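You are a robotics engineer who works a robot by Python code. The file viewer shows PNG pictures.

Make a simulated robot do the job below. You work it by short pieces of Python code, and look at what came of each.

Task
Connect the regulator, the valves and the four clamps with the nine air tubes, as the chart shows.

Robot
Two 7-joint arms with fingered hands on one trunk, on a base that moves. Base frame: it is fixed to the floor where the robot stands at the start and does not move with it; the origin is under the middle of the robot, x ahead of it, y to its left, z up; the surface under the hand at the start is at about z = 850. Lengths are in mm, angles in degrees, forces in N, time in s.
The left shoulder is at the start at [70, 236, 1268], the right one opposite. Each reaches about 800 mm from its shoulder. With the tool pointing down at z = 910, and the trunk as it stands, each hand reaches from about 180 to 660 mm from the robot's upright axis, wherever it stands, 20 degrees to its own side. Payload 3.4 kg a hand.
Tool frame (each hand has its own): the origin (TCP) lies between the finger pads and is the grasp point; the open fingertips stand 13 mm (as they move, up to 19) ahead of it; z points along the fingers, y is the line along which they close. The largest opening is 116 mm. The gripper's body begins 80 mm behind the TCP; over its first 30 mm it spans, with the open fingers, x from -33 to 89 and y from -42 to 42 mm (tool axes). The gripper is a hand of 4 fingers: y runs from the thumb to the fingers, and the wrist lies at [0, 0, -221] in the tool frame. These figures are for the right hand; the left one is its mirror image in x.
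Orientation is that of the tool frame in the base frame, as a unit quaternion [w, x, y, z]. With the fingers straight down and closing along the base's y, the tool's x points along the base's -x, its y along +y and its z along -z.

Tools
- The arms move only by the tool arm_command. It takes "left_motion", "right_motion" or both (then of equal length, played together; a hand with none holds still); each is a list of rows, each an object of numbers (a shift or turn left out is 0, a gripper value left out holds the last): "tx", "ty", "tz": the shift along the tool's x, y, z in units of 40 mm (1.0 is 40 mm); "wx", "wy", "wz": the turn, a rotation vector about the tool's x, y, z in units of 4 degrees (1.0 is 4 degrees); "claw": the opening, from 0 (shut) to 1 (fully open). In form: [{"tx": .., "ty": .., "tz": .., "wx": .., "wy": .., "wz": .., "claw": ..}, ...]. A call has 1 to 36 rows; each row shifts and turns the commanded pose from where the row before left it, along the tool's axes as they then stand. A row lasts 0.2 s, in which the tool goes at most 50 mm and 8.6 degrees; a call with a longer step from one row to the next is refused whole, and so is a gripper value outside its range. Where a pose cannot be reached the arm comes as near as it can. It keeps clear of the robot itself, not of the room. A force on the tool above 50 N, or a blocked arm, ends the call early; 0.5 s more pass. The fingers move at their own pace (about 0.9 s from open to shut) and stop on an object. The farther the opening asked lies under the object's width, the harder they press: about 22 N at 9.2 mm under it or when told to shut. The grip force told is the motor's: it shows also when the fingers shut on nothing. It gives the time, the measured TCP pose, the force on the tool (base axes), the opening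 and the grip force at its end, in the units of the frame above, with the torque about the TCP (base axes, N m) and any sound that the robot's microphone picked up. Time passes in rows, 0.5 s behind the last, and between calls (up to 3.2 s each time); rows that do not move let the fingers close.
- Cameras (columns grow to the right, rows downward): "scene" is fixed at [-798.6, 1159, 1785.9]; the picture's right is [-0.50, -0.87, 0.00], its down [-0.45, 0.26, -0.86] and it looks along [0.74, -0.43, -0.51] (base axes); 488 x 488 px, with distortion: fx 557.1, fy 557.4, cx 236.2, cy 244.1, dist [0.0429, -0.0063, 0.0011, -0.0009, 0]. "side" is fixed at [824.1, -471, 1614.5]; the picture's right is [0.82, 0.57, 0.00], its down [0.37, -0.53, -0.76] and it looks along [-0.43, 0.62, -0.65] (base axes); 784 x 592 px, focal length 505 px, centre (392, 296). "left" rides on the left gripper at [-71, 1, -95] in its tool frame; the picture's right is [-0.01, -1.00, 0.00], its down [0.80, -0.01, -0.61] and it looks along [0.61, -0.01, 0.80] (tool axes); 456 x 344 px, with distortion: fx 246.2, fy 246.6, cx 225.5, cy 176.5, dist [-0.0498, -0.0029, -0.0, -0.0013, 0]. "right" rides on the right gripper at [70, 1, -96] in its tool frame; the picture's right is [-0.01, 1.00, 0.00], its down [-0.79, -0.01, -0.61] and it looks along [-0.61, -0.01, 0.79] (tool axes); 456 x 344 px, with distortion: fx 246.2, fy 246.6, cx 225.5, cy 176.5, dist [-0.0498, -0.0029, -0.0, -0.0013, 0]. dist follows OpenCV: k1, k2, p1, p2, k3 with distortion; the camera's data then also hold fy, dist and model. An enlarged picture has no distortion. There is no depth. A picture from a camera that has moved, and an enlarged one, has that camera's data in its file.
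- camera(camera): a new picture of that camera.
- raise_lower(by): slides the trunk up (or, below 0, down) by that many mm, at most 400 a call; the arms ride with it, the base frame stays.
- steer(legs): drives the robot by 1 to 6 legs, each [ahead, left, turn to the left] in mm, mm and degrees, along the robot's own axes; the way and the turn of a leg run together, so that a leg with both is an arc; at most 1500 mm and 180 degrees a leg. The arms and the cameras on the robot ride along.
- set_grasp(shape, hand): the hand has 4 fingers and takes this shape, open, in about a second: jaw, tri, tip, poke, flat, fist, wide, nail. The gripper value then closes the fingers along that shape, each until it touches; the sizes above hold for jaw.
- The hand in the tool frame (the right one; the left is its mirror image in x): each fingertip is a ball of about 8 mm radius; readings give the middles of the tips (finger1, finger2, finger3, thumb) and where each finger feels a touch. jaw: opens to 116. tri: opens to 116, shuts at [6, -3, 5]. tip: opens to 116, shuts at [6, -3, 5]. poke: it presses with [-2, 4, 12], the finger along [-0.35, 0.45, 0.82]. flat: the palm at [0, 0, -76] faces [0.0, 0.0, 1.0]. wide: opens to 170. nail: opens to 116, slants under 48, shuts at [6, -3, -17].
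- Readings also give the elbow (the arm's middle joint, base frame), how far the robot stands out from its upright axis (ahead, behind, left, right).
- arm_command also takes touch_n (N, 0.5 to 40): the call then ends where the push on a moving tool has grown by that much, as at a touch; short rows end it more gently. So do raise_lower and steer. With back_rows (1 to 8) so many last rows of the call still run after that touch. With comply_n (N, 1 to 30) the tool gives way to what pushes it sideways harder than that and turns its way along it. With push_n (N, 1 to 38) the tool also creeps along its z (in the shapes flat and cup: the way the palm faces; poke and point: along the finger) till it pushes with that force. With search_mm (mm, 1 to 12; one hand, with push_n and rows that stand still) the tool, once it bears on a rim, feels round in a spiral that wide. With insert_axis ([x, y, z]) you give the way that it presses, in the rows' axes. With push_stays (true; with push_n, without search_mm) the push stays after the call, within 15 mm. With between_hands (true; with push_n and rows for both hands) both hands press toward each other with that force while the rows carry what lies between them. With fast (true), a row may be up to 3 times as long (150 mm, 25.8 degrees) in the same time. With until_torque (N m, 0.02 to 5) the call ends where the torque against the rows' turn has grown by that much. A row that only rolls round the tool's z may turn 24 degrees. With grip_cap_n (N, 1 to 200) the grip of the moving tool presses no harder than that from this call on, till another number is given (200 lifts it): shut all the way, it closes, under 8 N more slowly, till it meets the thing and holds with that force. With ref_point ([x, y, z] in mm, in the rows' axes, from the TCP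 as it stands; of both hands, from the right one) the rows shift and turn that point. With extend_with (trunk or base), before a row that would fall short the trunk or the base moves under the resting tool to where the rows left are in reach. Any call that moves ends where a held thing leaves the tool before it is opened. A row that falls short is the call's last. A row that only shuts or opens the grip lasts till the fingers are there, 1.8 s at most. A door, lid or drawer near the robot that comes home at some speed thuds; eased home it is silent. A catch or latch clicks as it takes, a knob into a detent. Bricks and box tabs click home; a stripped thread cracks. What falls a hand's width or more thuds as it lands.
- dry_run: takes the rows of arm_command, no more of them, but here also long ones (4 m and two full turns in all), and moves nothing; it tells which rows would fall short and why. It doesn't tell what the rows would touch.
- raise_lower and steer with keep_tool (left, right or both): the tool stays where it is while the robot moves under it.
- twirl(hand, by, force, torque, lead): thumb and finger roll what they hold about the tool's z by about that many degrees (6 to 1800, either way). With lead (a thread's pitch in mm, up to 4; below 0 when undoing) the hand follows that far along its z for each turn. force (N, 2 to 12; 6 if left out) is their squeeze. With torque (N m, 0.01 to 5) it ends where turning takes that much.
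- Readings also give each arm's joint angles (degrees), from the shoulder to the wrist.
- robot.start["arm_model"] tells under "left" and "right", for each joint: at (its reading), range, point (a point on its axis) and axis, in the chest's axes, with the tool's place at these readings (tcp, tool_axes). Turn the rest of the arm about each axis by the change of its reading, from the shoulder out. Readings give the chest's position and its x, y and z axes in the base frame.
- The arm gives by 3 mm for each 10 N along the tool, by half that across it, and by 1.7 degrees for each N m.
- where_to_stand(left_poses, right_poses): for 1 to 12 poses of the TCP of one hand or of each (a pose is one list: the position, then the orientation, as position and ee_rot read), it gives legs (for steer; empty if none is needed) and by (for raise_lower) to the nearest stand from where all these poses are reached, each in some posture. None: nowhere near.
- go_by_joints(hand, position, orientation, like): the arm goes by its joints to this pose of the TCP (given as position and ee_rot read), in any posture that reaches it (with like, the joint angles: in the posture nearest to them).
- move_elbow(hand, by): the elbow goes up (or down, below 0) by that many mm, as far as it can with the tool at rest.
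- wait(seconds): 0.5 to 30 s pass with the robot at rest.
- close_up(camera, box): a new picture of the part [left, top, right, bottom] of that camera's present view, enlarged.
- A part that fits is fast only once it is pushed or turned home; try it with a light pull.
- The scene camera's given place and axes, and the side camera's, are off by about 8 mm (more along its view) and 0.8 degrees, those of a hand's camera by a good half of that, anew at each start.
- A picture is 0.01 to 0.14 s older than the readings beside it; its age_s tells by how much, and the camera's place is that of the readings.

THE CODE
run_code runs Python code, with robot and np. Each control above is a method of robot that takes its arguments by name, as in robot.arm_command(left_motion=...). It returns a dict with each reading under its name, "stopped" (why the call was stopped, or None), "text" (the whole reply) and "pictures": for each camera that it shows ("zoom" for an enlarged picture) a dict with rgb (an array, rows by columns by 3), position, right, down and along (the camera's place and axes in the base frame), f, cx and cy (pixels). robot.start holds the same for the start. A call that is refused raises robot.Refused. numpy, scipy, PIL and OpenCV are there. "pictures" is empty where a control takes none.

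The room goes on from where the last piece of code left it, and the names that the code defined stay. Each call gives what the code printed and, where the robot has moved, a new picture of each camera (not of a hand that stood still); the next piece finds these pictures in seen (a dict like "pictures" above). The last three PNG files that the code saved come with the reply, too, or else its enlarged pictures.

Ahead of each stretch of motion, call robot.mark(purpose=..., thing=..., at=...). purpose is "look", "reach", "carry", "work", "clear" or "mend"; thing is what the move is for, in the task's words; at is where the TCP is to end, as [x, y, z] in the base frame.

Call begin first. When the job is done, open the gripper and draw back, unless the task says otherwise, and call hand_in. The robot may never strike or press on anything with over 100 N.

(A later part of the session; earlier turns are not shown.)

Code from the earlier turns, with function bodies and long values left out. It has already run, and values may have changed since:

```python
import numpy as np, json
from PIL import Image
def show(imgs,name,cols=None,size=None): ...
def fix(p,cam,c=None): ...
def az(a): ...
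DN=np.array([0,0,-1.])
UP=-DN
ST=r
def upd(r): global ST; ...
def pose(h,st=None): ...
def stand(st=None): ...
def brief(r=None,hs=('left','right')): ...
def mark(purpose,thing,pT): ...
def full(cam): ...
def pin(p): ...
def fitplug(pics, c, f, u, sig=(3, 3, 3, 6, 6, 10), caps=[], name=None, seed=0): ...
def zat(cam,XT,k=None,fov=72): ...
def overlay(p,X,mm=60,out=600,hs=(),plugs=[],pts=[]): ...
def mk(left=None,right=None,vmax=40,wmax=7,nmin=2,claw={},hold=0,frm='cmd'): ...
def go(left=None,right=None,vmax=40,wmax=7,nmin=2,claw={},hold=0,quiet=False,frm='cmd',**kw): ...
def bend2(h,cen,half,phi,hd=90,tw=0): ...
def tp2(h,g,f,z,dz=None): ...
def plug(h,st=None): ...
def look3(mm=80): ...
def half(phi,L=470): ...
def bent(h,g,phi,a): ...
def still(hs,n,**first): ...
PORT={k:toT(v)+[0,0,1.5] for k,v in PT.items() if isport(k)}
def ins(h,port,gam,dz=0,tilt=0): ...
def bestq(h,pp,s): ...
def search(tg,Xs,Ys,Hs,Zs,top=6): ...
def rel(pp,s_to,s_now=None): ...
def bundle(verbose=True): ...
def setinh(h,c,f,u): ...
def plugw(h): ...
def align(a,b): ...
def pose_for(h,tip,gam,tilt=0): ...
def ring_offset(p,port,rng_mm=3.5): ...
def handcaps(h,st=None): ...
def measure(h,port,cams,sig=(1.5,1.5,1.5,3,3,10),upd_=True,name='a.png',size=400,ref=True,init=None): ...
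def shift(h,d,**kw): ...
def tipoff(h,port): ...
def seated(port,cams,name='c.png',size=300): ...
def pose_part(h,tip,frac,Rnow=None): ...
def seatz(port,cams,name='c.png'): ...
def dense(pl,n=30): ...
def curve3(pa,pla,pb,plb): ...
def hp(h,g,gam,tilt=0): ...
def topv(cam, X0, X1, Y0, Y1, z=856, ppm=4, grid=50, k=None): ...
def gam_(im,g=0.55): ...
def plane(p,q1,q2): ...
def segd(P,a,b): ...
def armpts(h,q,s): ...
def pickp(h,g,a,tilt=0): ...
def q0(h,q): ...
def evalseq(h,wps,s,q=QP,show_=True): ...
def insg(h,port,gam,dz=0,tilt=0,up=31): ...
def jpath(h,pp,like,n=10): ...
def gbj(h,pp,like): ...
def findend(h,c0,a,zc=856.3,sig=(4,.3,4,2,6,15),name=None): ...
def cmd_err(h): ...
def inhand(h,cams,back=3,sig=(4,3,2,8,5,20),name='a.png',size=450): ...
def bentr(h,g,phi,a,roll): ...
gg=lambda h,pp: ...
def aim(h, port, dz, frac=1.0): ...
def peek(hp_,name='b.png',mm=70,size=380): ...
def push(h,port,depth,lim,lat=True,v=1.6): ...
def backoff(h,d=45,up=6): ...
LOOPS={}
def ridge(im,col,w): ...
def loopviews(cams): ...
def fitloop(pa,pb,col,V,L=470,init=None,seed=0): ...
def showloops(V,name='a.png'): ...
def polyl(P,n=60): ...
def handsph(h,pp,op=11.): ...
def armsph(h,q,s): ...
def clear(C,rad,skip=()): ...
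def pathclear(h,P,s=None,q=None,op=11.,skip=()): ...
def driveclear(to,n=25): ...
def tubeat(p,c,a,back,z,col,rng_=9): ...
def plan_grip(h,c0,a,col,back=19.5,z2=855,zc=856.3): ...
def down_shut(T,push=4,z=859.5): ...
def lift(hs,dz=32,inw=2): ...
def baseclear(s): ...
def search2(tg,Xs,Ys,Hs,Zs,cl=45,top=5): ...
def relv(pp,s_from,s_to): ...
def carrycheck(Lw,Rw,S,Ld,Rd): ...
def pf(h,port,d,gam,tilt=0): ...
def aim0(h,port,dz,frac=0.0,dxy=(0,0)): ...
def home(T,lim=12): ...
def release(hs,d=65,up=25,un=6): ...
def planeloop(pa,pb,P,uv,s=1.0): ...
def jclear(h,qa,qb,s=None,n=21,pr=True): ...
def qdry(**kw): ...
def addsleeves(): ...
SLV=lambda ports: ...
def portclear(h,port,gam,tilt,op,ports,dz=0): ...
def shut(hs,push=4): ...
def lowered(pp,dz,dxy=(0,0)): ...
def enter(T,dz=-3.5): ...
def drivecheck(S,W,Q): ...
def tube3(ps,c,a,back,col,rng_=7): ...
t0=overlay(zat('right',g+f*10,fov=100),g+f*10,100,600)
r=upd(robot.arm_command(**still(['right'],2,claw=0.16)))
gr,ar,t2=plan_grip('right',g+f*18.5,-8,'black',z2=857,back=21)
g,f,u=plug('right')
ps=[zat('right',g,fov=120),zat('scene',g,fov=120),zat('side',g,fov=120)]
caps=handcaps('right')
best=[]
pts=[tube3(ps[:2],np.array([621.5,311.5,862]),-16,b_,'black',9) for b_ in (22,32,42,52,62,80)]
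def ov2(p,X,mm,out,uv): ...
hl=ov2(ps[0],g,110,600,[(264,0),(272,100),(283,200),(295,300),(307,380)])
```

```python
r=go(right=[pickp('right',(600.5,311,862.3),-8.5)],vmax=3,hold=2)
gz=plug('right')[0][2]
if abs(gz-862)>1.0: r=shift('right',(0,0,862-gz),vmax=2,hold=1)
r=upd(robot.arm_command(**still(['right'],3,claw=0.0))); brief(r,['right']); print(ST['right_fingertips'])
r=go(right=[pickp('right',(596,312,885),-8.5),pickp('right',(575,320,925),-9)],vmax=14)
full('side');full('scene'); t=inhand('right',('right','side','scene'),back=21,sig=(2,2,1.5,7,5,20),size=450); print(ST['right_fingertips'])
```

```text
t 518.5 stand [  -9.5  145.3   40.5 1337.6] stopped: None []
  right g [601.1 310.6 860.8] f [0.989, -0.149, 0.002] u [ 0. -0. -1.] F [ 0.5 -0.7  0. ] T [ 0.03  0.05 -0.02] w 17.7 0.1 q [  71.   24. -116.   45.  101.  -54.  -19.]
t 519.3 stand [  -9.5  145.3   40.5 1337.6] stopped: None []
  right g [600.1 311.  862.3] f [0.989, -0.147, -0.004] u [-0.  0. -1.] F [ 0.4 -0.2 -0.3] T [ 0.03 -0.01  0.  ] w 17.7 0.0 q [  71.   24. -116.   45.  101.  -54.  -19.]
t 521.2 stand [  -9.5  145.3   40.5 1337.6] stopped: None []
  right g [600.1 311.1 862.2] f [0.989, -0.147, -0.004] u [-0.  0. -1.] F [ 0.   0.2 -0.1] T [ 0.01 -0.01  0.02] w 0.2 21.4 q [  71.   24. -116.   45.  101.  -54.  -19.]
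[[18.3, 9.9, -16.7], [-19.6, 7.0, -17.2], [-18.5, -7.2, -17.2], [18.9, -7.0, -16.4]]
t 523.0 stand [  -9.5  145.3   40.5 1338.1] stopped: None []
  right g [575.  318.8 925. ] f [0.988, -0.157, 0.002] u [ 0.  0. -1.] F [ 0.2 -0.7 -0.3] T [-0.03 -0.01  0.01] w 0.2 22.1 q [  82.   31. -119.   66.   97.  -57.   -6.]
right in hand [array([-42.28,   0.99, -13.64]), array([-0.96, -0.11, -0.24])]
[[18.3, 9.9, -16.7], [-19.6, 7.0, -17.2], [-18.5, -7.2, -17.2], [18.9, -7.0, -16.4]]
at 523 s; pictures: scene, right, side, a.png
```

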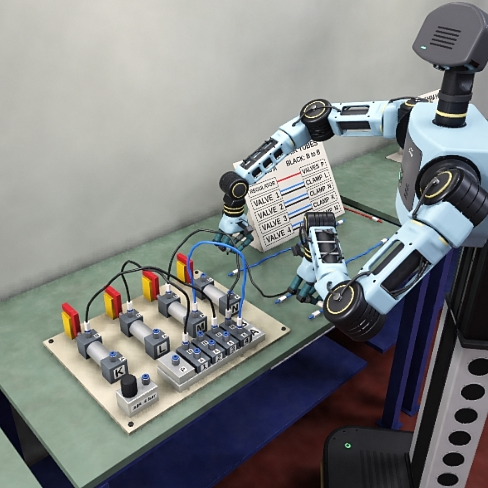

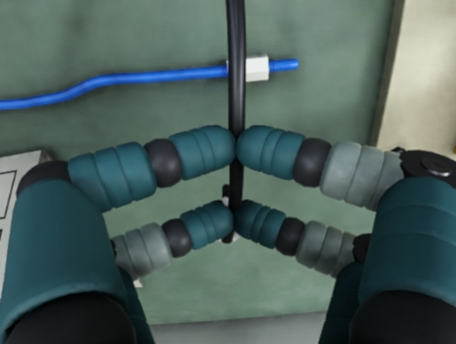

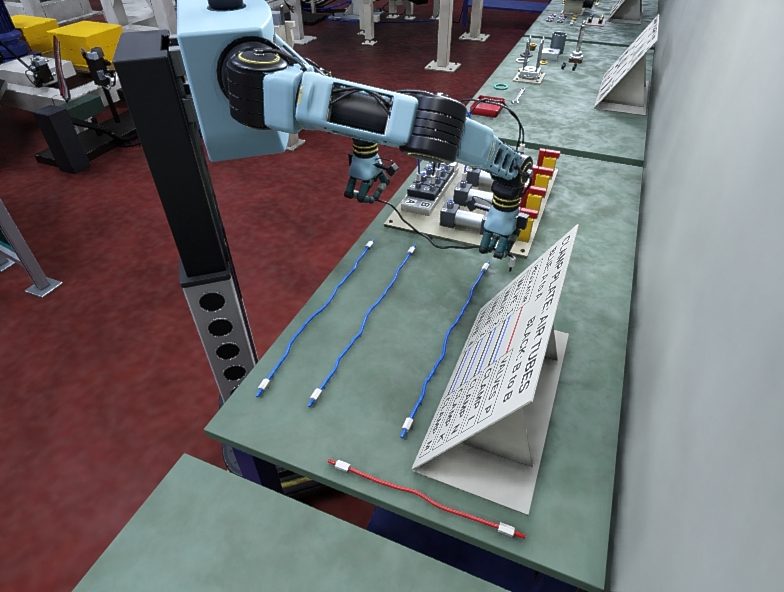

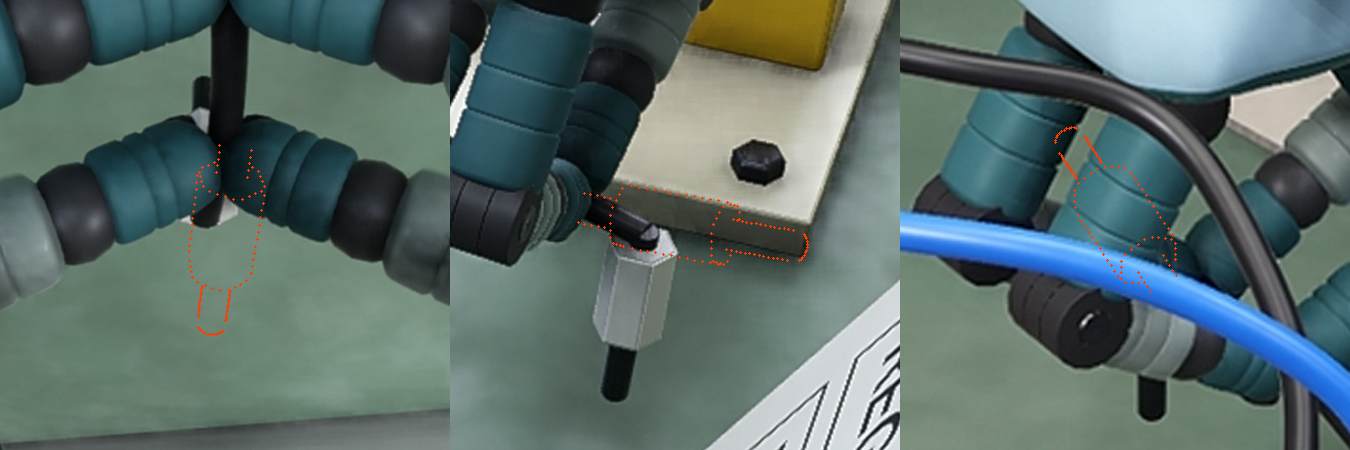

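```python
Rw=[pickp('right',(606,311,915),-9),pickp('right',(614,309,896),-9),pickp('right',(603,311,887),-9),pickp('right',(588,313,874),-9),pickp('right',(581,314,859),-9)]
print(qdry(right=Rw)); rows,P=mk(right=Rw); gL=plug('left')[0]; print(max(round(np.linalg.norm(gL-gg('right',b))) for b in P['right']))
r=go(right=Rw,vmax=8)
full('right'); g,f,u=plug('right'); t0=overlay(zat('right',g+f*10,fov=100),g+f*10,100,600); full('scene');full('side')
show([t0,overlay(zat('side',g,fov=120),g,120,600),overlay(zat('scene',g,fov=120),g,120,600)],'a.png')
```

```text
ok
435
t 530.3 stand [  -9.5  145.3   40.5 1341.2] stopped: None []
  right g [581.7 315.1 860.4] f [0.988, -0.157, -0.002] u [-0.  0. -1.] F [ 0.3 -0.2  3.3] T [-0.    0.11  0.03] w 0.2 22.1 q [  72.   24. -118.   50.  100.  -52.  -14.]
at 531 s; pictures: scene, right, side, a.png
```

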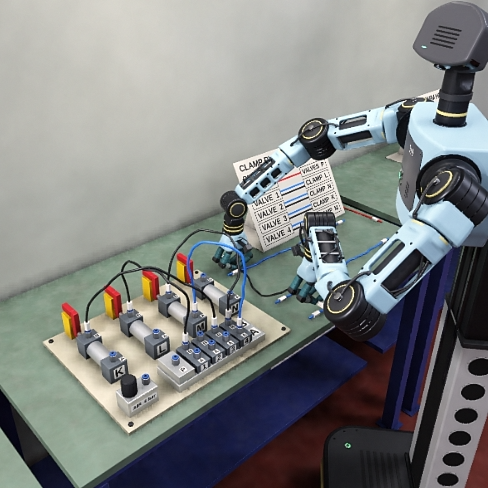

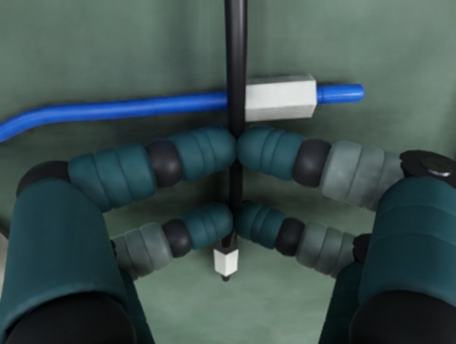

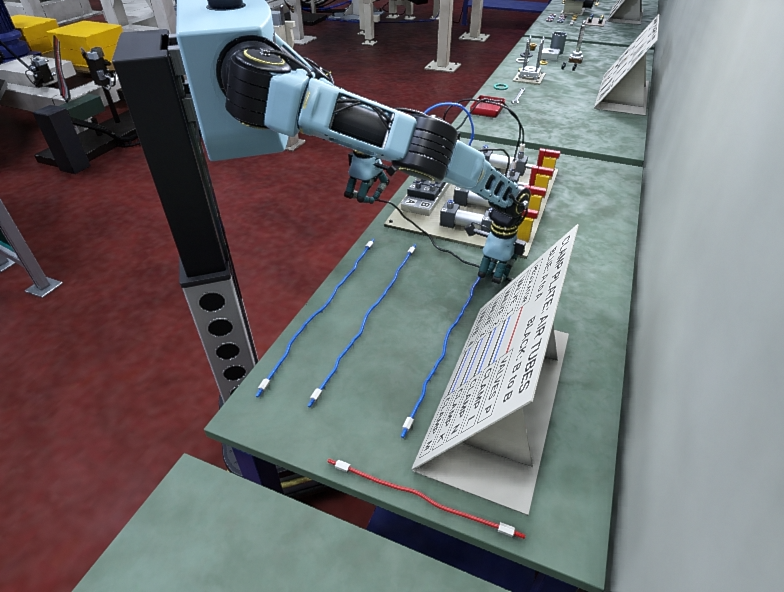

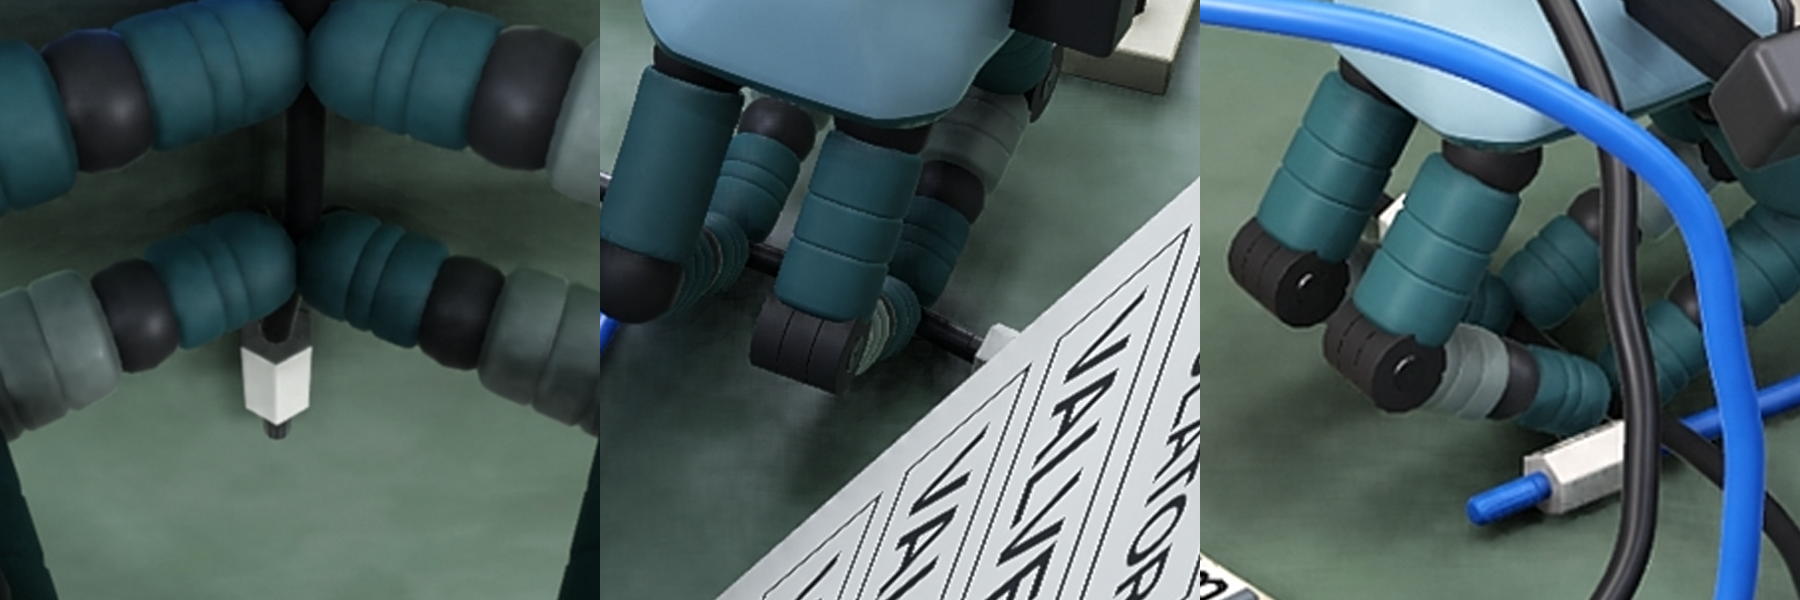

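```python
r=upd(robot.arm_command(**still(['right'],1,claw=0.2)))
r=go(right=[pickp('right',(586,314,872),-9),pickp('right',(604,309,879),-10)],vmax=9)
gr,ar,t2=plan_grip('right',(609,306),-10,'black',z2=858,back=3); full('side');full('scene')
show([t2,overlay(zat('side',gr,fov=120),gr,120,600),overlay(zat('scene',gr,fov=120),gr,120,600)],'a.png')
```

```text
t 534.1 stand [  -9.5  145.3   40.5 1340.1] stopped: None []
  right g [603.5 310.9 879.2] f [0.985, -0.172, -0.002] u [-0.  0. -1.] F [-0.3  0.5 -0.1] T [0.   0.01 0.02] w 24.7 0.1 q [  73.   25. -116.   48.  101.  -55.  -17.]
right sleeve [616.8 307.3 856.4] az -6.1 fz -0.01
  grip [613.9 307.6 856.4] [575.4 305.3 858. ] az 3.5 0.62
at 534 s; pictures: scene, right, side, a.png
```

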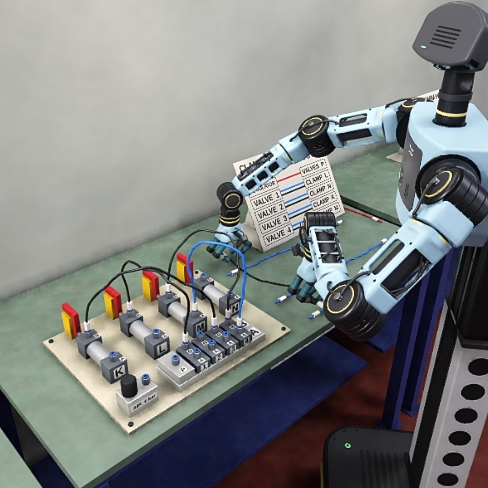

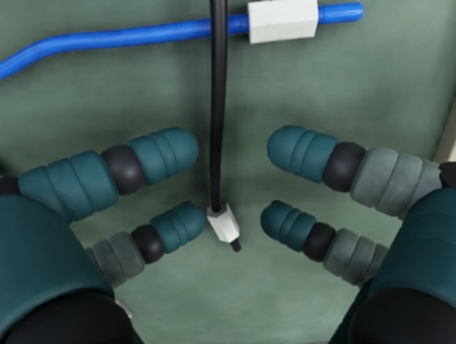

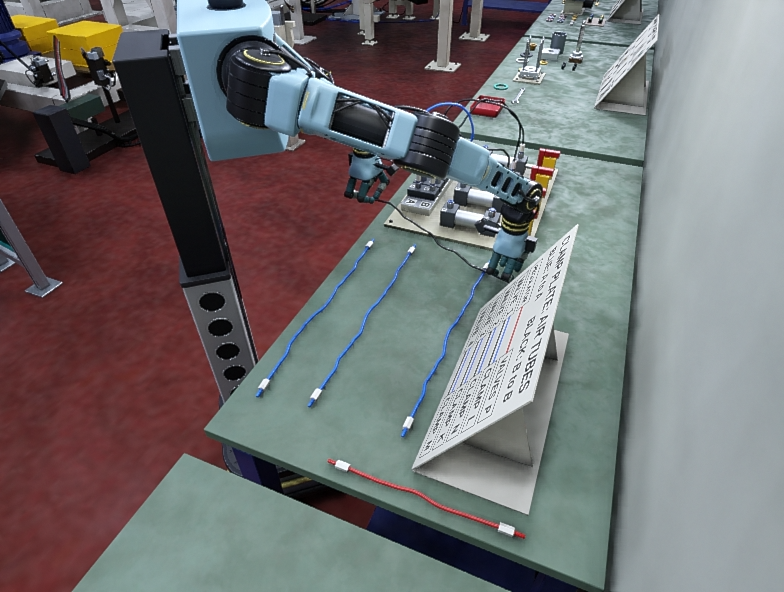

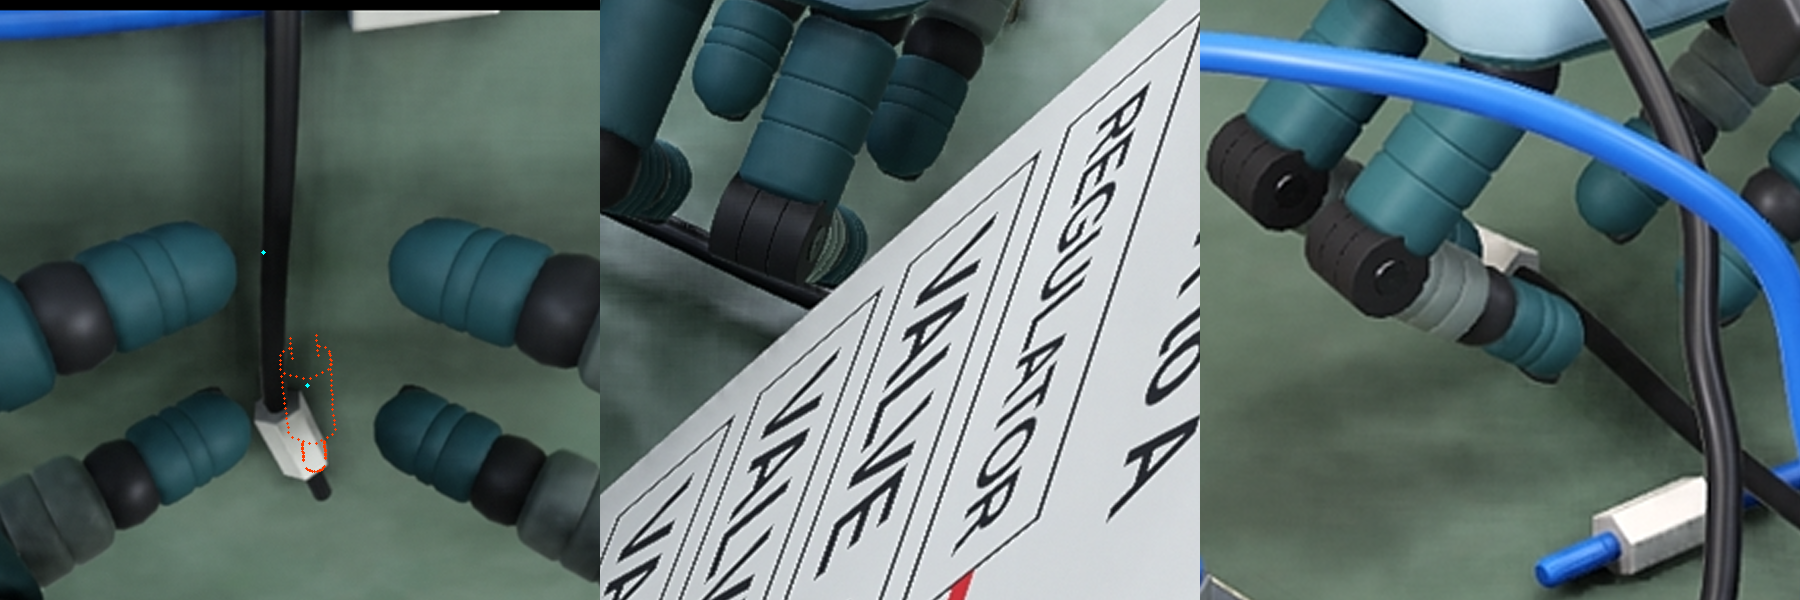

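```python
r=shift('left',az(168)*22+[0,0,-8],vmax=7)
full('right'); Image.fromarray(topv('right',540,680,260,350,z=856.3,ppm=6,grid=10)).save('a.png')
gr,ar,t2=plan_grip('right',(609,305),0,'black',z2=858,back=3); show([t2],'b.png')
```

```text
t 535.7 stand [  -9.5  145.3   40.5 1340.1] stopped: None []
  left g [161.1 382.6 949.4] f [-0.979, 0.206, -0.004] u [ 0. -0. -1.] F [ 0.4 -0.5 -0.2] T [-0.05 -0.02  0.02] w 0.0 22.0 q [ 37.  31. -78. 120.  43. -96. 119.]
right sleeve [612.  303.7 856.3] az -2.7 fz 0.01
  grip [609.  303.8 856.3] [571.2 309.  858. ] az 352.1 0.58
at 536 s; pictures: scene, left, side, a.png, b.png
```

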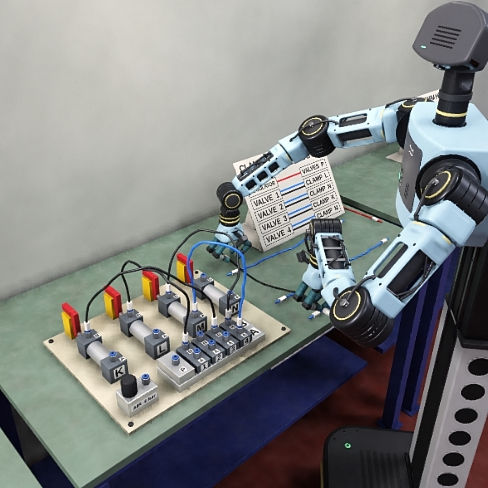

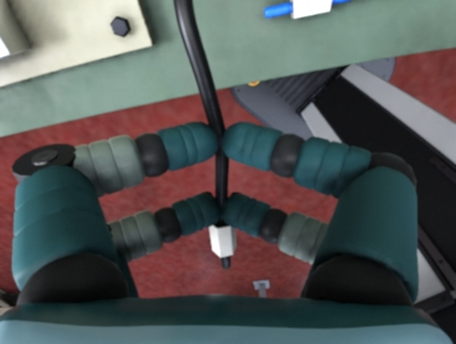

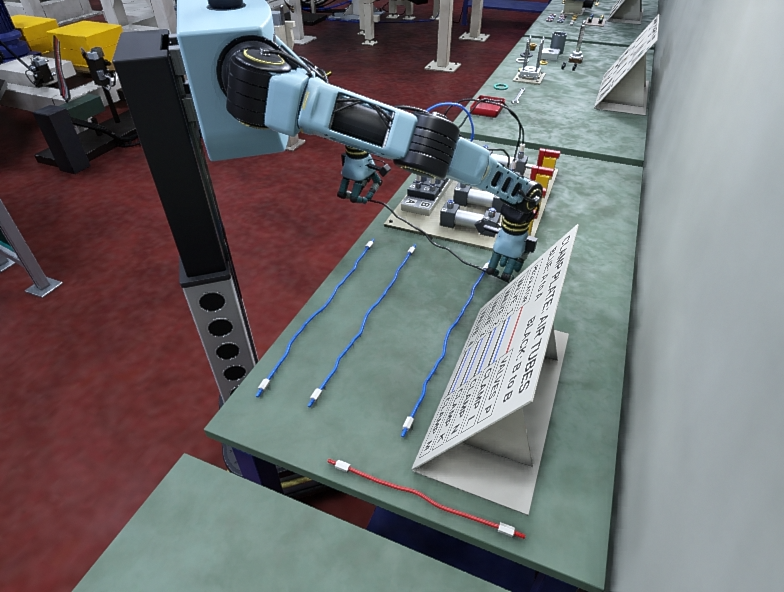

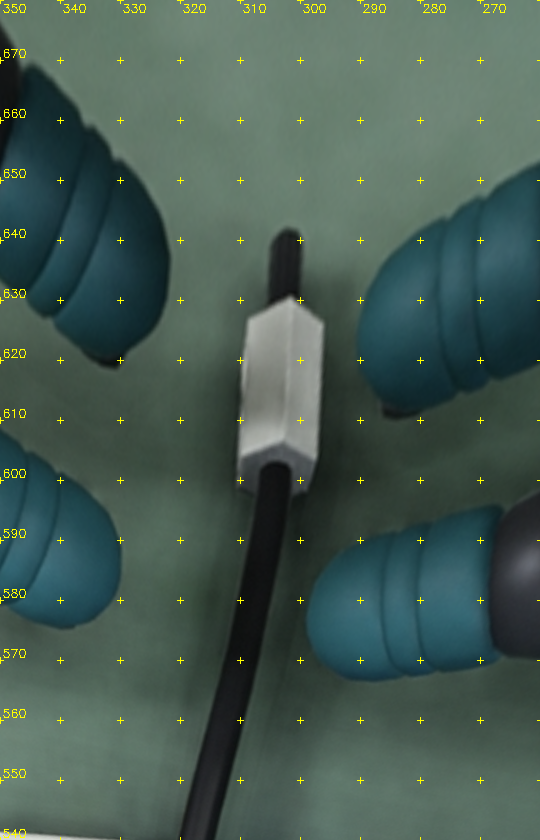

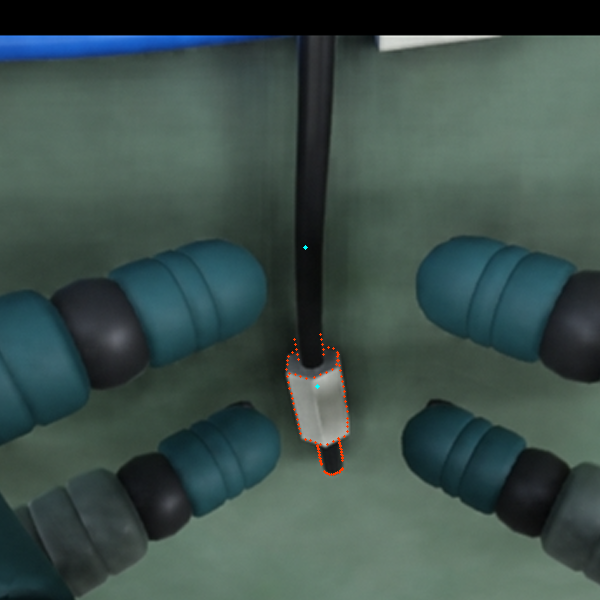

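```python
gr=np.array([592.0,305.6,857]); ar=-11.0
r=go(right=[pickp('right',(593,305.5,868),ar),pickp('right',(592,305.6,860),ar)],vmax=8,hold=1)
full('right'); g,f,u=plug('right'); t0=overlay(zat('right',g,fov=100),g,100,600,pts=[g-[0,0,1],g-f*38])
cc,ff,uu,p=findend('right',(612,303.7),-3,sig=(2,.3,2,2,3,15)); print('back',((cc-g)@f).round(1)); show([t0],'a.png')
```

```text
t 537.3 stand [  -9.5  145.3   40.5 1340.1] stopped: None []
  right g [590.7 306.1 859.7] f [0.983, -0.186, -0.0] u [-0. -0. -1.] F [0.1 0.7 0.5] T [-0.01  0.02 -0.01] w 24.7 0.1 q [  71.   25. -116.   48.  100.  -53.  -15.]
right sleeve [612.6 303.6 856.3] az -3.5 fz 0.01
back 21.9
at 537 s; pictures: scene, right, side, a.png
```

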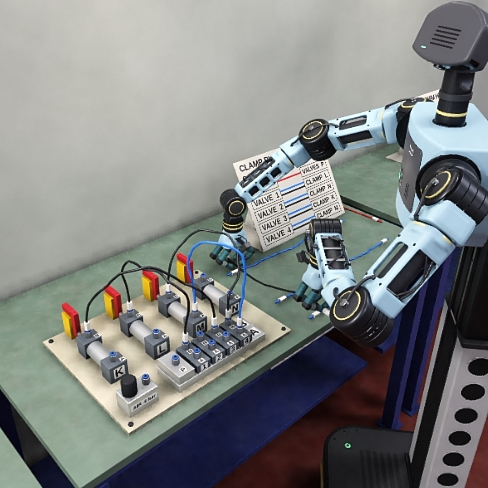

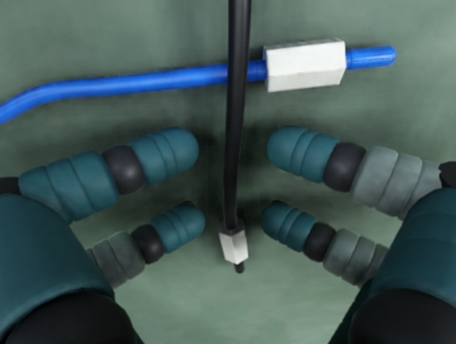

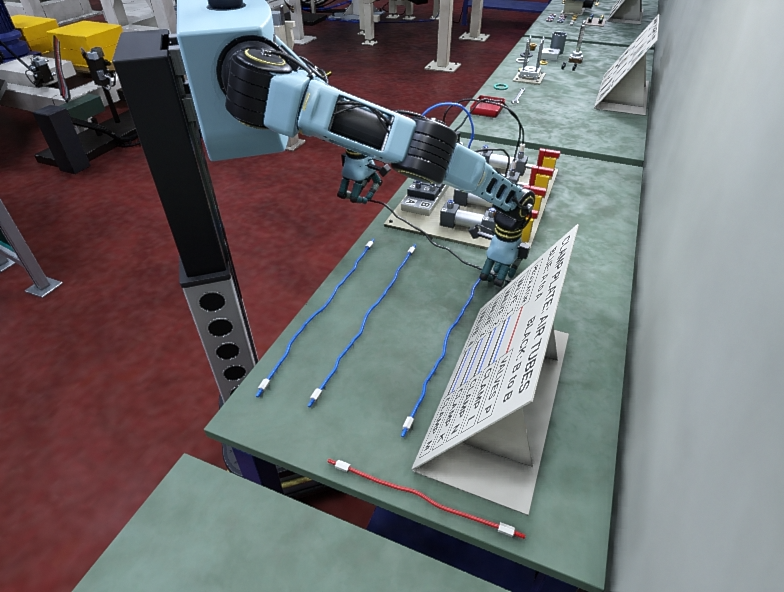

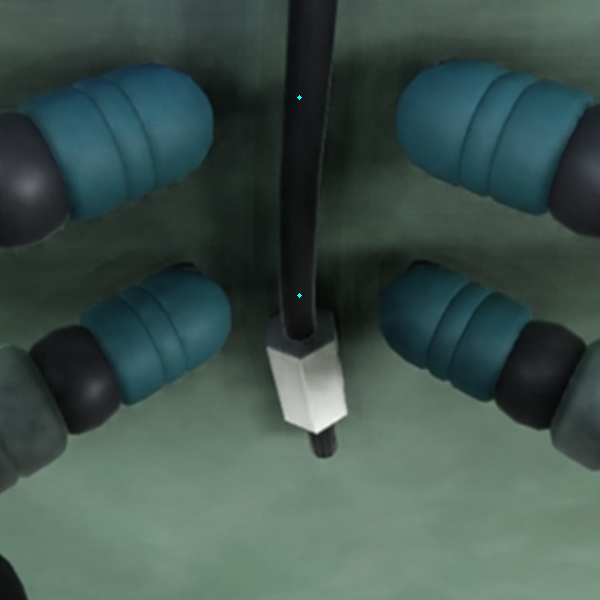

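```python
import inspect
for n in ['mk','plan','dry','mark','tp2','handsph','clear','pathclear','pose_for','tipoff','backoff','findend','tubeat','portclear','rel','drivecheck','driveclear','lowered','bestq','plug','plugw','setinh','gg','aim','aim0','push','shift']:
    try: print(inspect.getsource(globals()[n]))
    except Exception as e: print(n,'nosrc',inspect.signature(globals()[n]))
print(stand(), plug('right'), plug('left'))
print(LOOPS.keys(), PORT)
full('side'); full('right'); full('scene')
t=[overlay(zat(c,np.array([605,304,856.]),fov=140),np.array([605,304,856.]),130,600) for c in ('side','right')]
show(t,'a.png')
```

```text
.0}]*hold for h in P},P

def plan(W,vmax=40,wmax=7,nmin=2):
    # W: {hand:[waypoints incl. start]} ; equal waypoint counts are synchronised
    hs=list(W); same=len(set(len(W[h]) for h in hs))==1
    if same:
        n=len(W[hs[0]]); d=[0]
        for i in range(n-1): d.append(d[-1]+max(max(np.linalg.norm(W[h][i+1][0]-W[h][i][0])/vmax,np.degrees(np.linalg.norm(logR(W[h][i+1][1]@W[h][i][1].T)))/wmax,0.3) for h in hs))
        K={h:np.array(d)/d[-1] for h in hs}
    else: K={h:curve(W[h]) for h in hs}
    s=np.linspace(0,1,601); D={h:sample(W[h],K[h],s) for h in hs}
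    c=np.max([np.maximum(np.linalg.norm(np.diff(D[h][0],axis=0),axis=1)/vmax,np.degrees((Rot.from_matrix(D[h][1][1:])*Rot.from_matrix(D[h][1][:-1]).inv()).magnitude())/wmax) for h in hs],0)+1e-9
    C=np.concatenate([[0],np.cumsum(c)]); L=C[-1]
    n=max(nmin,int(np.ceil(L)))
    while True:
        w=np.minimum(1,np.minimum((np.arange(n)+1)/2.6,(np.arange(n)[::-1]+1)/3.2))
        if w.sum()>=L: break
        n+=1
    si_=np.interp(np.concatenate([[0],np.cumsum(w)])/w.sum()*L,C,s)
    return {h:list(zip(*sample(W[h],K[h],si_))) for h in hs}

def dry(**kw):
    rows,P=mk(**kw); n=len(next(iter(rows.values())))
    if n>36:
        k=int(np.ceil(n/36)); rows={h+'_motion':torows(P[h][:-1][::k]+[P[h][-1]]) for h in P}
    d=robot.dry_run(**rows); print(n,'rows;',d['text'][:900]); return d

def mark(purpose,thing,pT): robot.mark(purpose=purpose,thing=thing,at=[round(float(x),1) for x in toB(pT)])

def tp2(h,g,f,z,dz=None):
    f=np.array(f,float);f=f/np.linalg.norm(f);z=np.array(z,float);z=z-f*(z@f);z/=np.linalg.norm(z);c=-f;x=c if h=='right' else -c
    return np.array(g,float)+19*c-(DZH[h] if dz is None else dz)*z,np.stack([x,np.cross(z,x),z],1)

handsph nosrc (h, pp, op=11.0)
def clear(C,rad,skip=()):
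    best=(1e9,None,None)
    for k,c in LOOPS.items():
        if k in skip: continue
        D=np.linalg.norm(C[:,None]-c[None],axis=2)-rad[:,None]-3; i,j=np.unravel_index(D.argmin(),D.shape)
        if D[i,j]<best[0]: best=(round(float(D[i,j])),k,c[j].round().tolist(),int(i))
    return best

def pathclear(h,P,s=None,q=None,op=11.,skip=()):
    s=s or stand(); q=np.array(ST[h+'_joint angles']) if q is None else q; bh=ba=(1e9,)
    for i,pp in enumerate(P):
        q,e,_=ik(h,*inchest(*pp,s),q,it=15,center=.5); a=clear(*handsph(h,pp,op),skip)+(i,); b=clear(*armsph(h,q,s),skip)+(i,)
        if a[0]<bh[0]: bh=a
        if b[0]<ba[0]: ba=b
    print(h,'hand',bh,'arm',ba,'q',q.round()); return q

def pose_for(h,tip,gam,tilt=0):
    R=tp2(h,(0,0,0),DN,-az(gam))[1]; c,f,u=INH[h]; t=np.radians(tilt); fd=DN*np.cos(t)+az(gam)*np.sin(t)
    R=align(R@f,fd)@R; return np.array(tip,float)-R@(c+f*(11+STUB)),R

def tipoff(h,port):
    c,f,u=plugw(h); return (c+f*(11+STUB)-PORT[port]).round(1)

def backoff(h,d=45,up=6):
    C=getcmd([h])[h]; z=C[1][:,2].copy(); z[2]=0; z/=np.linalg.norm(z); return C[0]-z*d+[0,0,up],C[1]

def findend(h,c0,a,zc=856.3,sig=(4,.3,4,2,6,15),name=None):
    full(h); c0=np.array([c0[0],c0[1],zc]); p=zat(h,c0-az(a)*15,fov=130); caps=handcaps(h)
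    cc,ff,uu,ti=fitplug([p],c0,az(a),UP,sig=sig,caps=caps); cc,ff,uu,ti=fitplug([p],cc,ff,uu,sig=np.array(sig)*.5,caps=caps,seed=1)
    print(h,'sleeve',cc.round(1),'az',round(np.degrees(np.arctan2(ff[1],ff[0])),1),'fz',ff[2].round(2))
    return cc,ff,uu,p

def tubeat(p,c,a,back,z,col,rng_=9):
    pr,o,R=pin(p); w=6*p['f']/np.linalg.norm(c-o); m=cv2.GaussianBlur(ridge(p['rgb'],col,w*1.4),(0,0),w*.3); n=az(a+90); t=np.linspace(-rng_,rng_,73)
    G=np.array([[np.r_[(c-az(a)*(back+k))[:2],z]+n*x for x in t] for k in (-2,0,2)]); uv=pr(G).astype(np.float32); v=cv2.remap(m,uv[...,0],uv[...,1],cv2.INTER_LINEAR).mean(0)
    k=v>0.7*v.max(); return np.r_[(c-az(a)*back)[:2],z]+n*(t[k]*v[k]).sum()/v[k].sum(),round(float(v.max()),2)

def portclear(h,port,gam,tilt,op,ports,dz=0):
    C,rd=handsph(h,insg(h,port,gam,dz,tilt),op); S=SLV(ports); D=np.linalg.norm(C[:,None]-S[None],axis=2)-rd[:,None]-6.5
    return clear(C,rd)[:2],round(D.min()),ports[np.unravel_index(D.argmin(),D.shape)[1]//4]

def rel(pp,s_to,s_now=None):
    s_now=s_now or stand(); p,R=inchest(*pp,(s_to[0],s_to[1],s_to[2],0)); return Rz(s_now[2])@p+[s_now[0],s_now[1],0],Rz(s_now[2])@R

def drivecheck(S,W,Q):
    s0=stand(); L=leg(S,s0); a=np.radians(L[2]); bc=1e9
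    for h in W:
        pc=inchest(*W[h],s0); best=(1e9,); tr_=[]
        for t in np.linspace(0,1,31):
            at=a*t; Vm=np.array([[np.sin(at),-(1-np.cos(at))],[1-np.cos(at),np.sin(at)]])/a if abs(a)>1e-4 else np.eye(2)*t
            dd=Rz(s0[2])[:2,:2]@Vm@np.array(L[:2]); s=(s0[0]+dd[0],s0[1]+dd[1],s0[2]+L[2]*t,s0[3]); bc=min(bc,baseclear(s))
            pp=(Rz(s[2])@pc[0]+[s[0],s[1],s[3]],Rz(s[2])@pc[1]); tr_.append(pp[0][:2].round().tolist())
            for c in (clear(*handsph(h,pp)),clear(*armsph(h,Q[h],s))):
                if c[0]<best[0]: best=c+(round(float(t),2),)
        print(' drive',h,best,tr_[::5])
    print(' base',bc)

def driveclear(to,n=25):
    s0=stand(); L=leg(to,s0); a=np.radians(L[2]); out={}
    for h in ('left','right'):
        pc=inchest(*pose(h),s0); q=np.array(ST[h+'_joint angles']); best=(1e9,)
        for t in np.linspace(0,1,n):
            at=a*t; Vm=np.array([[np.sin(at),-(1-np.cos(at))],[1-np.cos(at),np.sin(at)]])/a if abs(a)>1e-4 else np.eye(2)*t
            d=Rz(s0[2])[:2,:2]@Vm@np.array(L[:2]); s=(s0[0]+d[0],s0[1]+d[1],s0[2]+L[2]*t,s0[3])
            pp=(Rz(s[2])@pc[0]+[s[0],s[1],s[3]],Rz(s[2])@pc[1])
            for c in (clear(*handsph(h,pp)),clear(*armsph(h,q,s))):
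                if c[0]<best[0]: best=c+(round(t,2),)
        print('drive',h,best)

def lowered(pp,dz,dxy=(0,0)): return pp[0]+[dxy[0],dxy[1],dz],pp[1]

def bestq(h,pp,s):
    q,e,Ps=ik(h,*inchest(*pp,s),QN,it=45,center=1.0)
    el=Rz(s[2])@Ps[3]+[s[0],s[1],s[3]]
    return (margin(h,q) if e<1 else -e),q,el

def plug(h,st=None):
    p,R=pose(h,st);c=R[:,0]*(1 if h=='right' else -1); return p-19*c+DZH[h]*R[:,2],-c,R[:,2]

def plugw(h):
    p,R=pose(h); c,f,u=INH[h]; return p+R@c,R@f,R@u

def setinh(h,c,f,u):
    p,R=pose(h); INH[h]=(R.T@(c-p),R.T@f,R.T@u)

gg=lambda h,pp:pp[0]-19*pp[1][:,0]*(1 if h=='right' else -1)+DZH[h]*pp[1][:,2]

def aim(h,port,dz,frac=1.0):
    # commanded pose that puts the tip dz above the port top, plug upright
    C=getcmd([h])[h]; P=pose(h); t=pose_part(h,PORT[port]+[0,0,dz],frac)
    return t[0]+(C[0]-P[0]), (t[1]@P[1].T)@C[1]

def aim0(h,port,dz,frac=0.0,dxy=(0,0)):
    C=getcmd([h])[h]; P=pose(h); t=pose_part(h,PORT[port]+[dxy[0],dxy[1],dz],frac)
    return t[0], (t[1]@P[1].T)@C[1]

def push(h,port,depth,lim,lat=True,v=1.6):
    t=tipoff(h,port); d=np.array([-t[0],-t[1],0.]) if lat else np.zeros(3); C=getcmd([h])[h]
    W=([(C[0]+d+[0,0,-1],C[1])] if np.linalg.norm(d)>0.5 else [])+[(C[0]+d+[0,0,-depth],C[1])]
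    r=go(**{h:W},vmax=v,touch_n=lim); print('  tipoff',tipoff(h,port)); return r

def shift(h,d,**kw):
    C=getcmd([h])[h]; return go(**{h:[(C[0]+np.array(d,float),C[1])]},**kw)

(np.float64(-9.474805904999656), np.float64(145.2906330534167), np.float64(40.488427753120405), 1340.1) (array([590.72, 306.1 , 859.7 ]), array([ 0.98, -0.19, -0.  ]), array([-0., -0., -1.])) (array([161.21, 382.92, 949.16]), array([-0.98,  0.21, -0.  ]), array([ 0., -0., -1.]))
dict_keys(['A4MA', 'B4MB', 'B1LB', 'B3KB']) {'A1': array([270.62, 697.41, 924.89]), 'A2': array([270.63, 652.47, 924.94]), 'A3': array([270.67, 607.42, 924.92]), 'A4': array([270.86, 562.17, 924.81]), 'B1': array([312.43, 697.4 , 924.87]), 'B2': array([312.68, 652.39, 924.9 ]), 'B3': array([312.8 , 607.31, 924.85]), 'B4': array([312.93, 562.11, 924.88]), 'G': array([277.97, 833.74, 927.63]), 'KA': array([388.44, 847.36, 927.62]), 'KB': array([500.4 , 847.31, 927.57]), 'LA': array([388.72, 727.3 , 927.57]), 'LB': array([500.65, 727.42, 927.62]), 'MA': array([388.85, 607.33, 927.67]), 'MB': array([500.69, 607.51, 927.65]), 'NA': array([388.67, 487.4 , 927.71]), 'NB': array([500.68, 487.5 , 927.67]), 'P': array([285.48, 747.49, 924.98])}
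at 537 s; pictures: a.png
```

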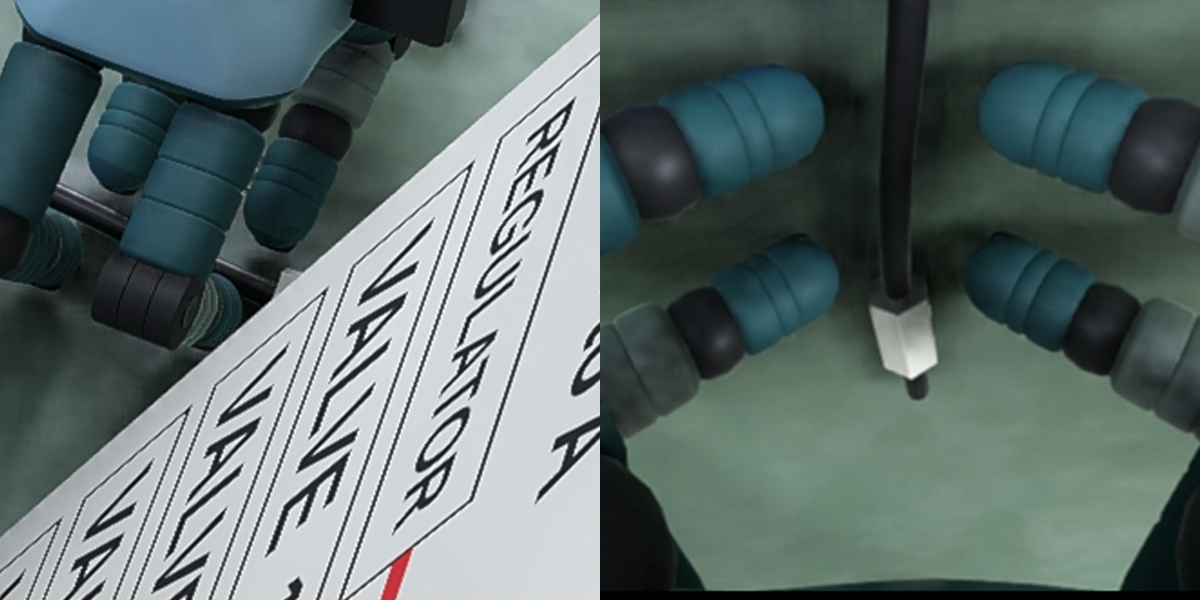

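```python
cc,ff,uu,p=findend('right',(612.6,303.6),-3.5)
g,f,u=plug('right'); print('back',(cc-g)@f,'lat',(cc-g)@np.cross(UP,f), cmd_err('right') if True else '')
```

```text
right sleeve [612.6 303.6 856.3] az -3.3 fz 0.01
back 22.004696711691643 lat 1.6060478697357679 [ 1.85  0.17 -0.17]
at 537 s; pictures: scene, side, 2339_zoom.png
```

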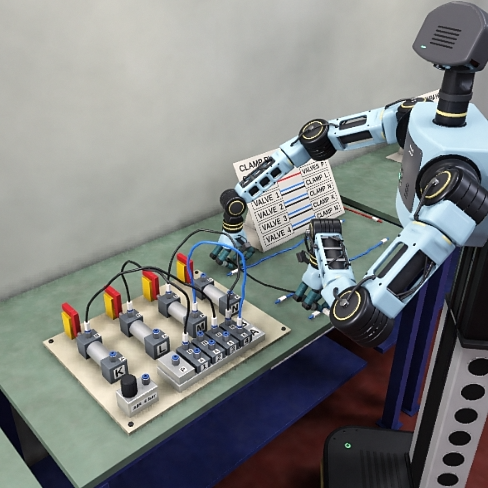

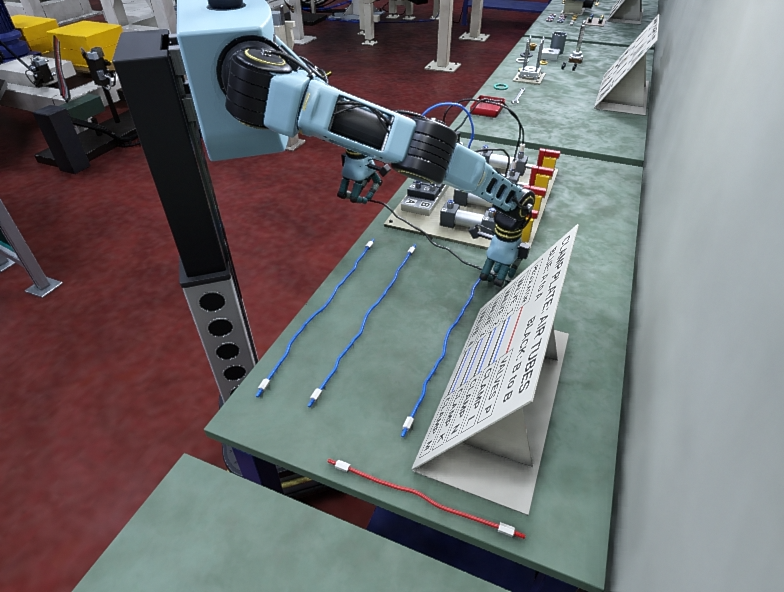

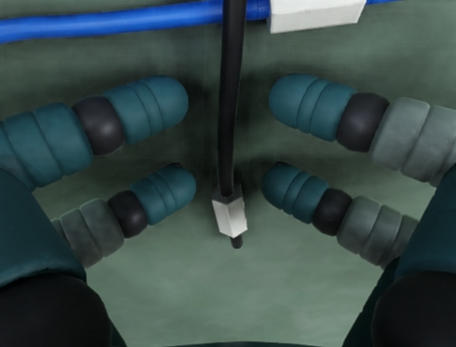

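```python
mark('reach','black tube, far end',pose('right')[0]+az(-11)*2)
shift('right',az(-8)*2.0,vmax=2)
g,f,u=plug('right'); print('back',(cc-g)@f, g, cmd_err('right'))
```

```text
t 538.0 stand [  -9.5  145.3   40.5 1340.1] stopped: None []
  right g [593.4 306.1 860.7] f [0.982, -0.188, -0.002] u [-0.  0. -1.] F [ 0.2 -0.1  0.1] T [-0.01  0.02 -0.02] w 24.7 0.0 q [  71.   24. -116.   47.  100.  -53.  -15.]
back 19.35636626066123 [593.42 306.09 860.66] [ 1.11 -0.38 -1.17]
at 538 s; pictures: scene, side
```

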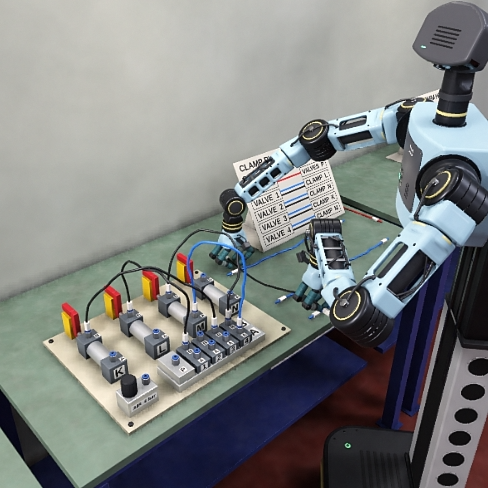

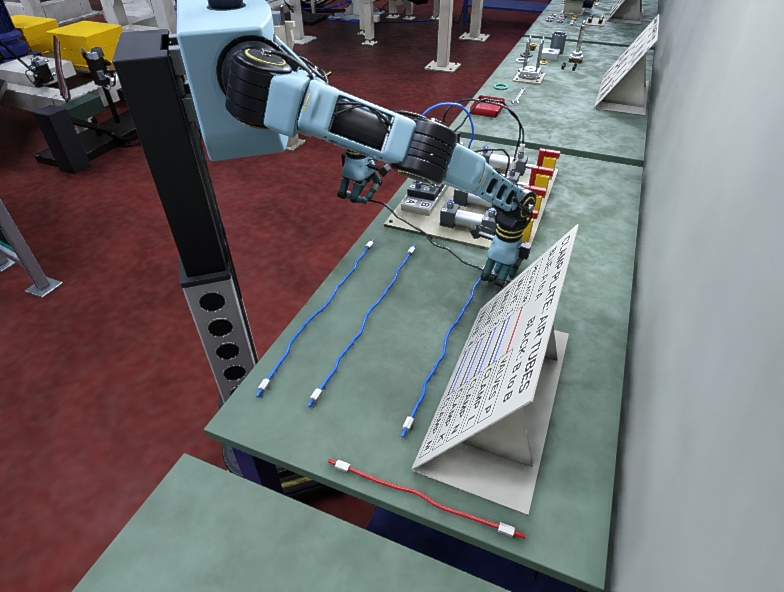

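```python
shut(['right'])
full('right'); t=[overlay(zat('right',np.array([605,304,856.]),fov=140),np.array([605,304,856.]),130,500)]
mark('carry','black tube to valve 2 B and clamp N B',pose('right')[0]+[0,0,32])
lift(['right'])
t+=inhand('right',('right','side','scene'),back=19,name=None,size=500)
show(t,'a.png')
```

```text
t 540.6 stand [  -9.5  145.3   40.5 1340.1] stopped: None ['right_touch: [-, [-23.3, 3.2, -16.1], [-19.4, -5.2, -10.3], [18.8, -6.1, -8.8]]']
  right g [594.2 306.3 856.9] f [0.982, -0.188, -0.002] u [-0.  0. -1.] F [-0.  -0.2  1.6] T [-0.02  0.    0.  ] w 1.6 22.0 q [  70.   24. -116.   47.  100.  -53.  -16.]
t 542.2 stand [  -9.5  145.3   40.5 1340.1] stopped: None ['right_touch: [-, [-24.4, 4.2, -14.9], -, -]']
  right g [591.2 305.6 888.1] f [0.982, -0.188, 0.0] u [ 0.  0. -1.] F [ 0.1 -0.2 -0.1] T [ 0.04  0.02 -0.04] w 0.9 10.1 q [  75.   29. -116.   56.   98.  -55.  -11.]
right in hand [array([-38.36,   1.59, -18.44]), array([-0.97,  0.13,  0.2 ])]
at 542 s; pictures: scene, right, side, a.png
```

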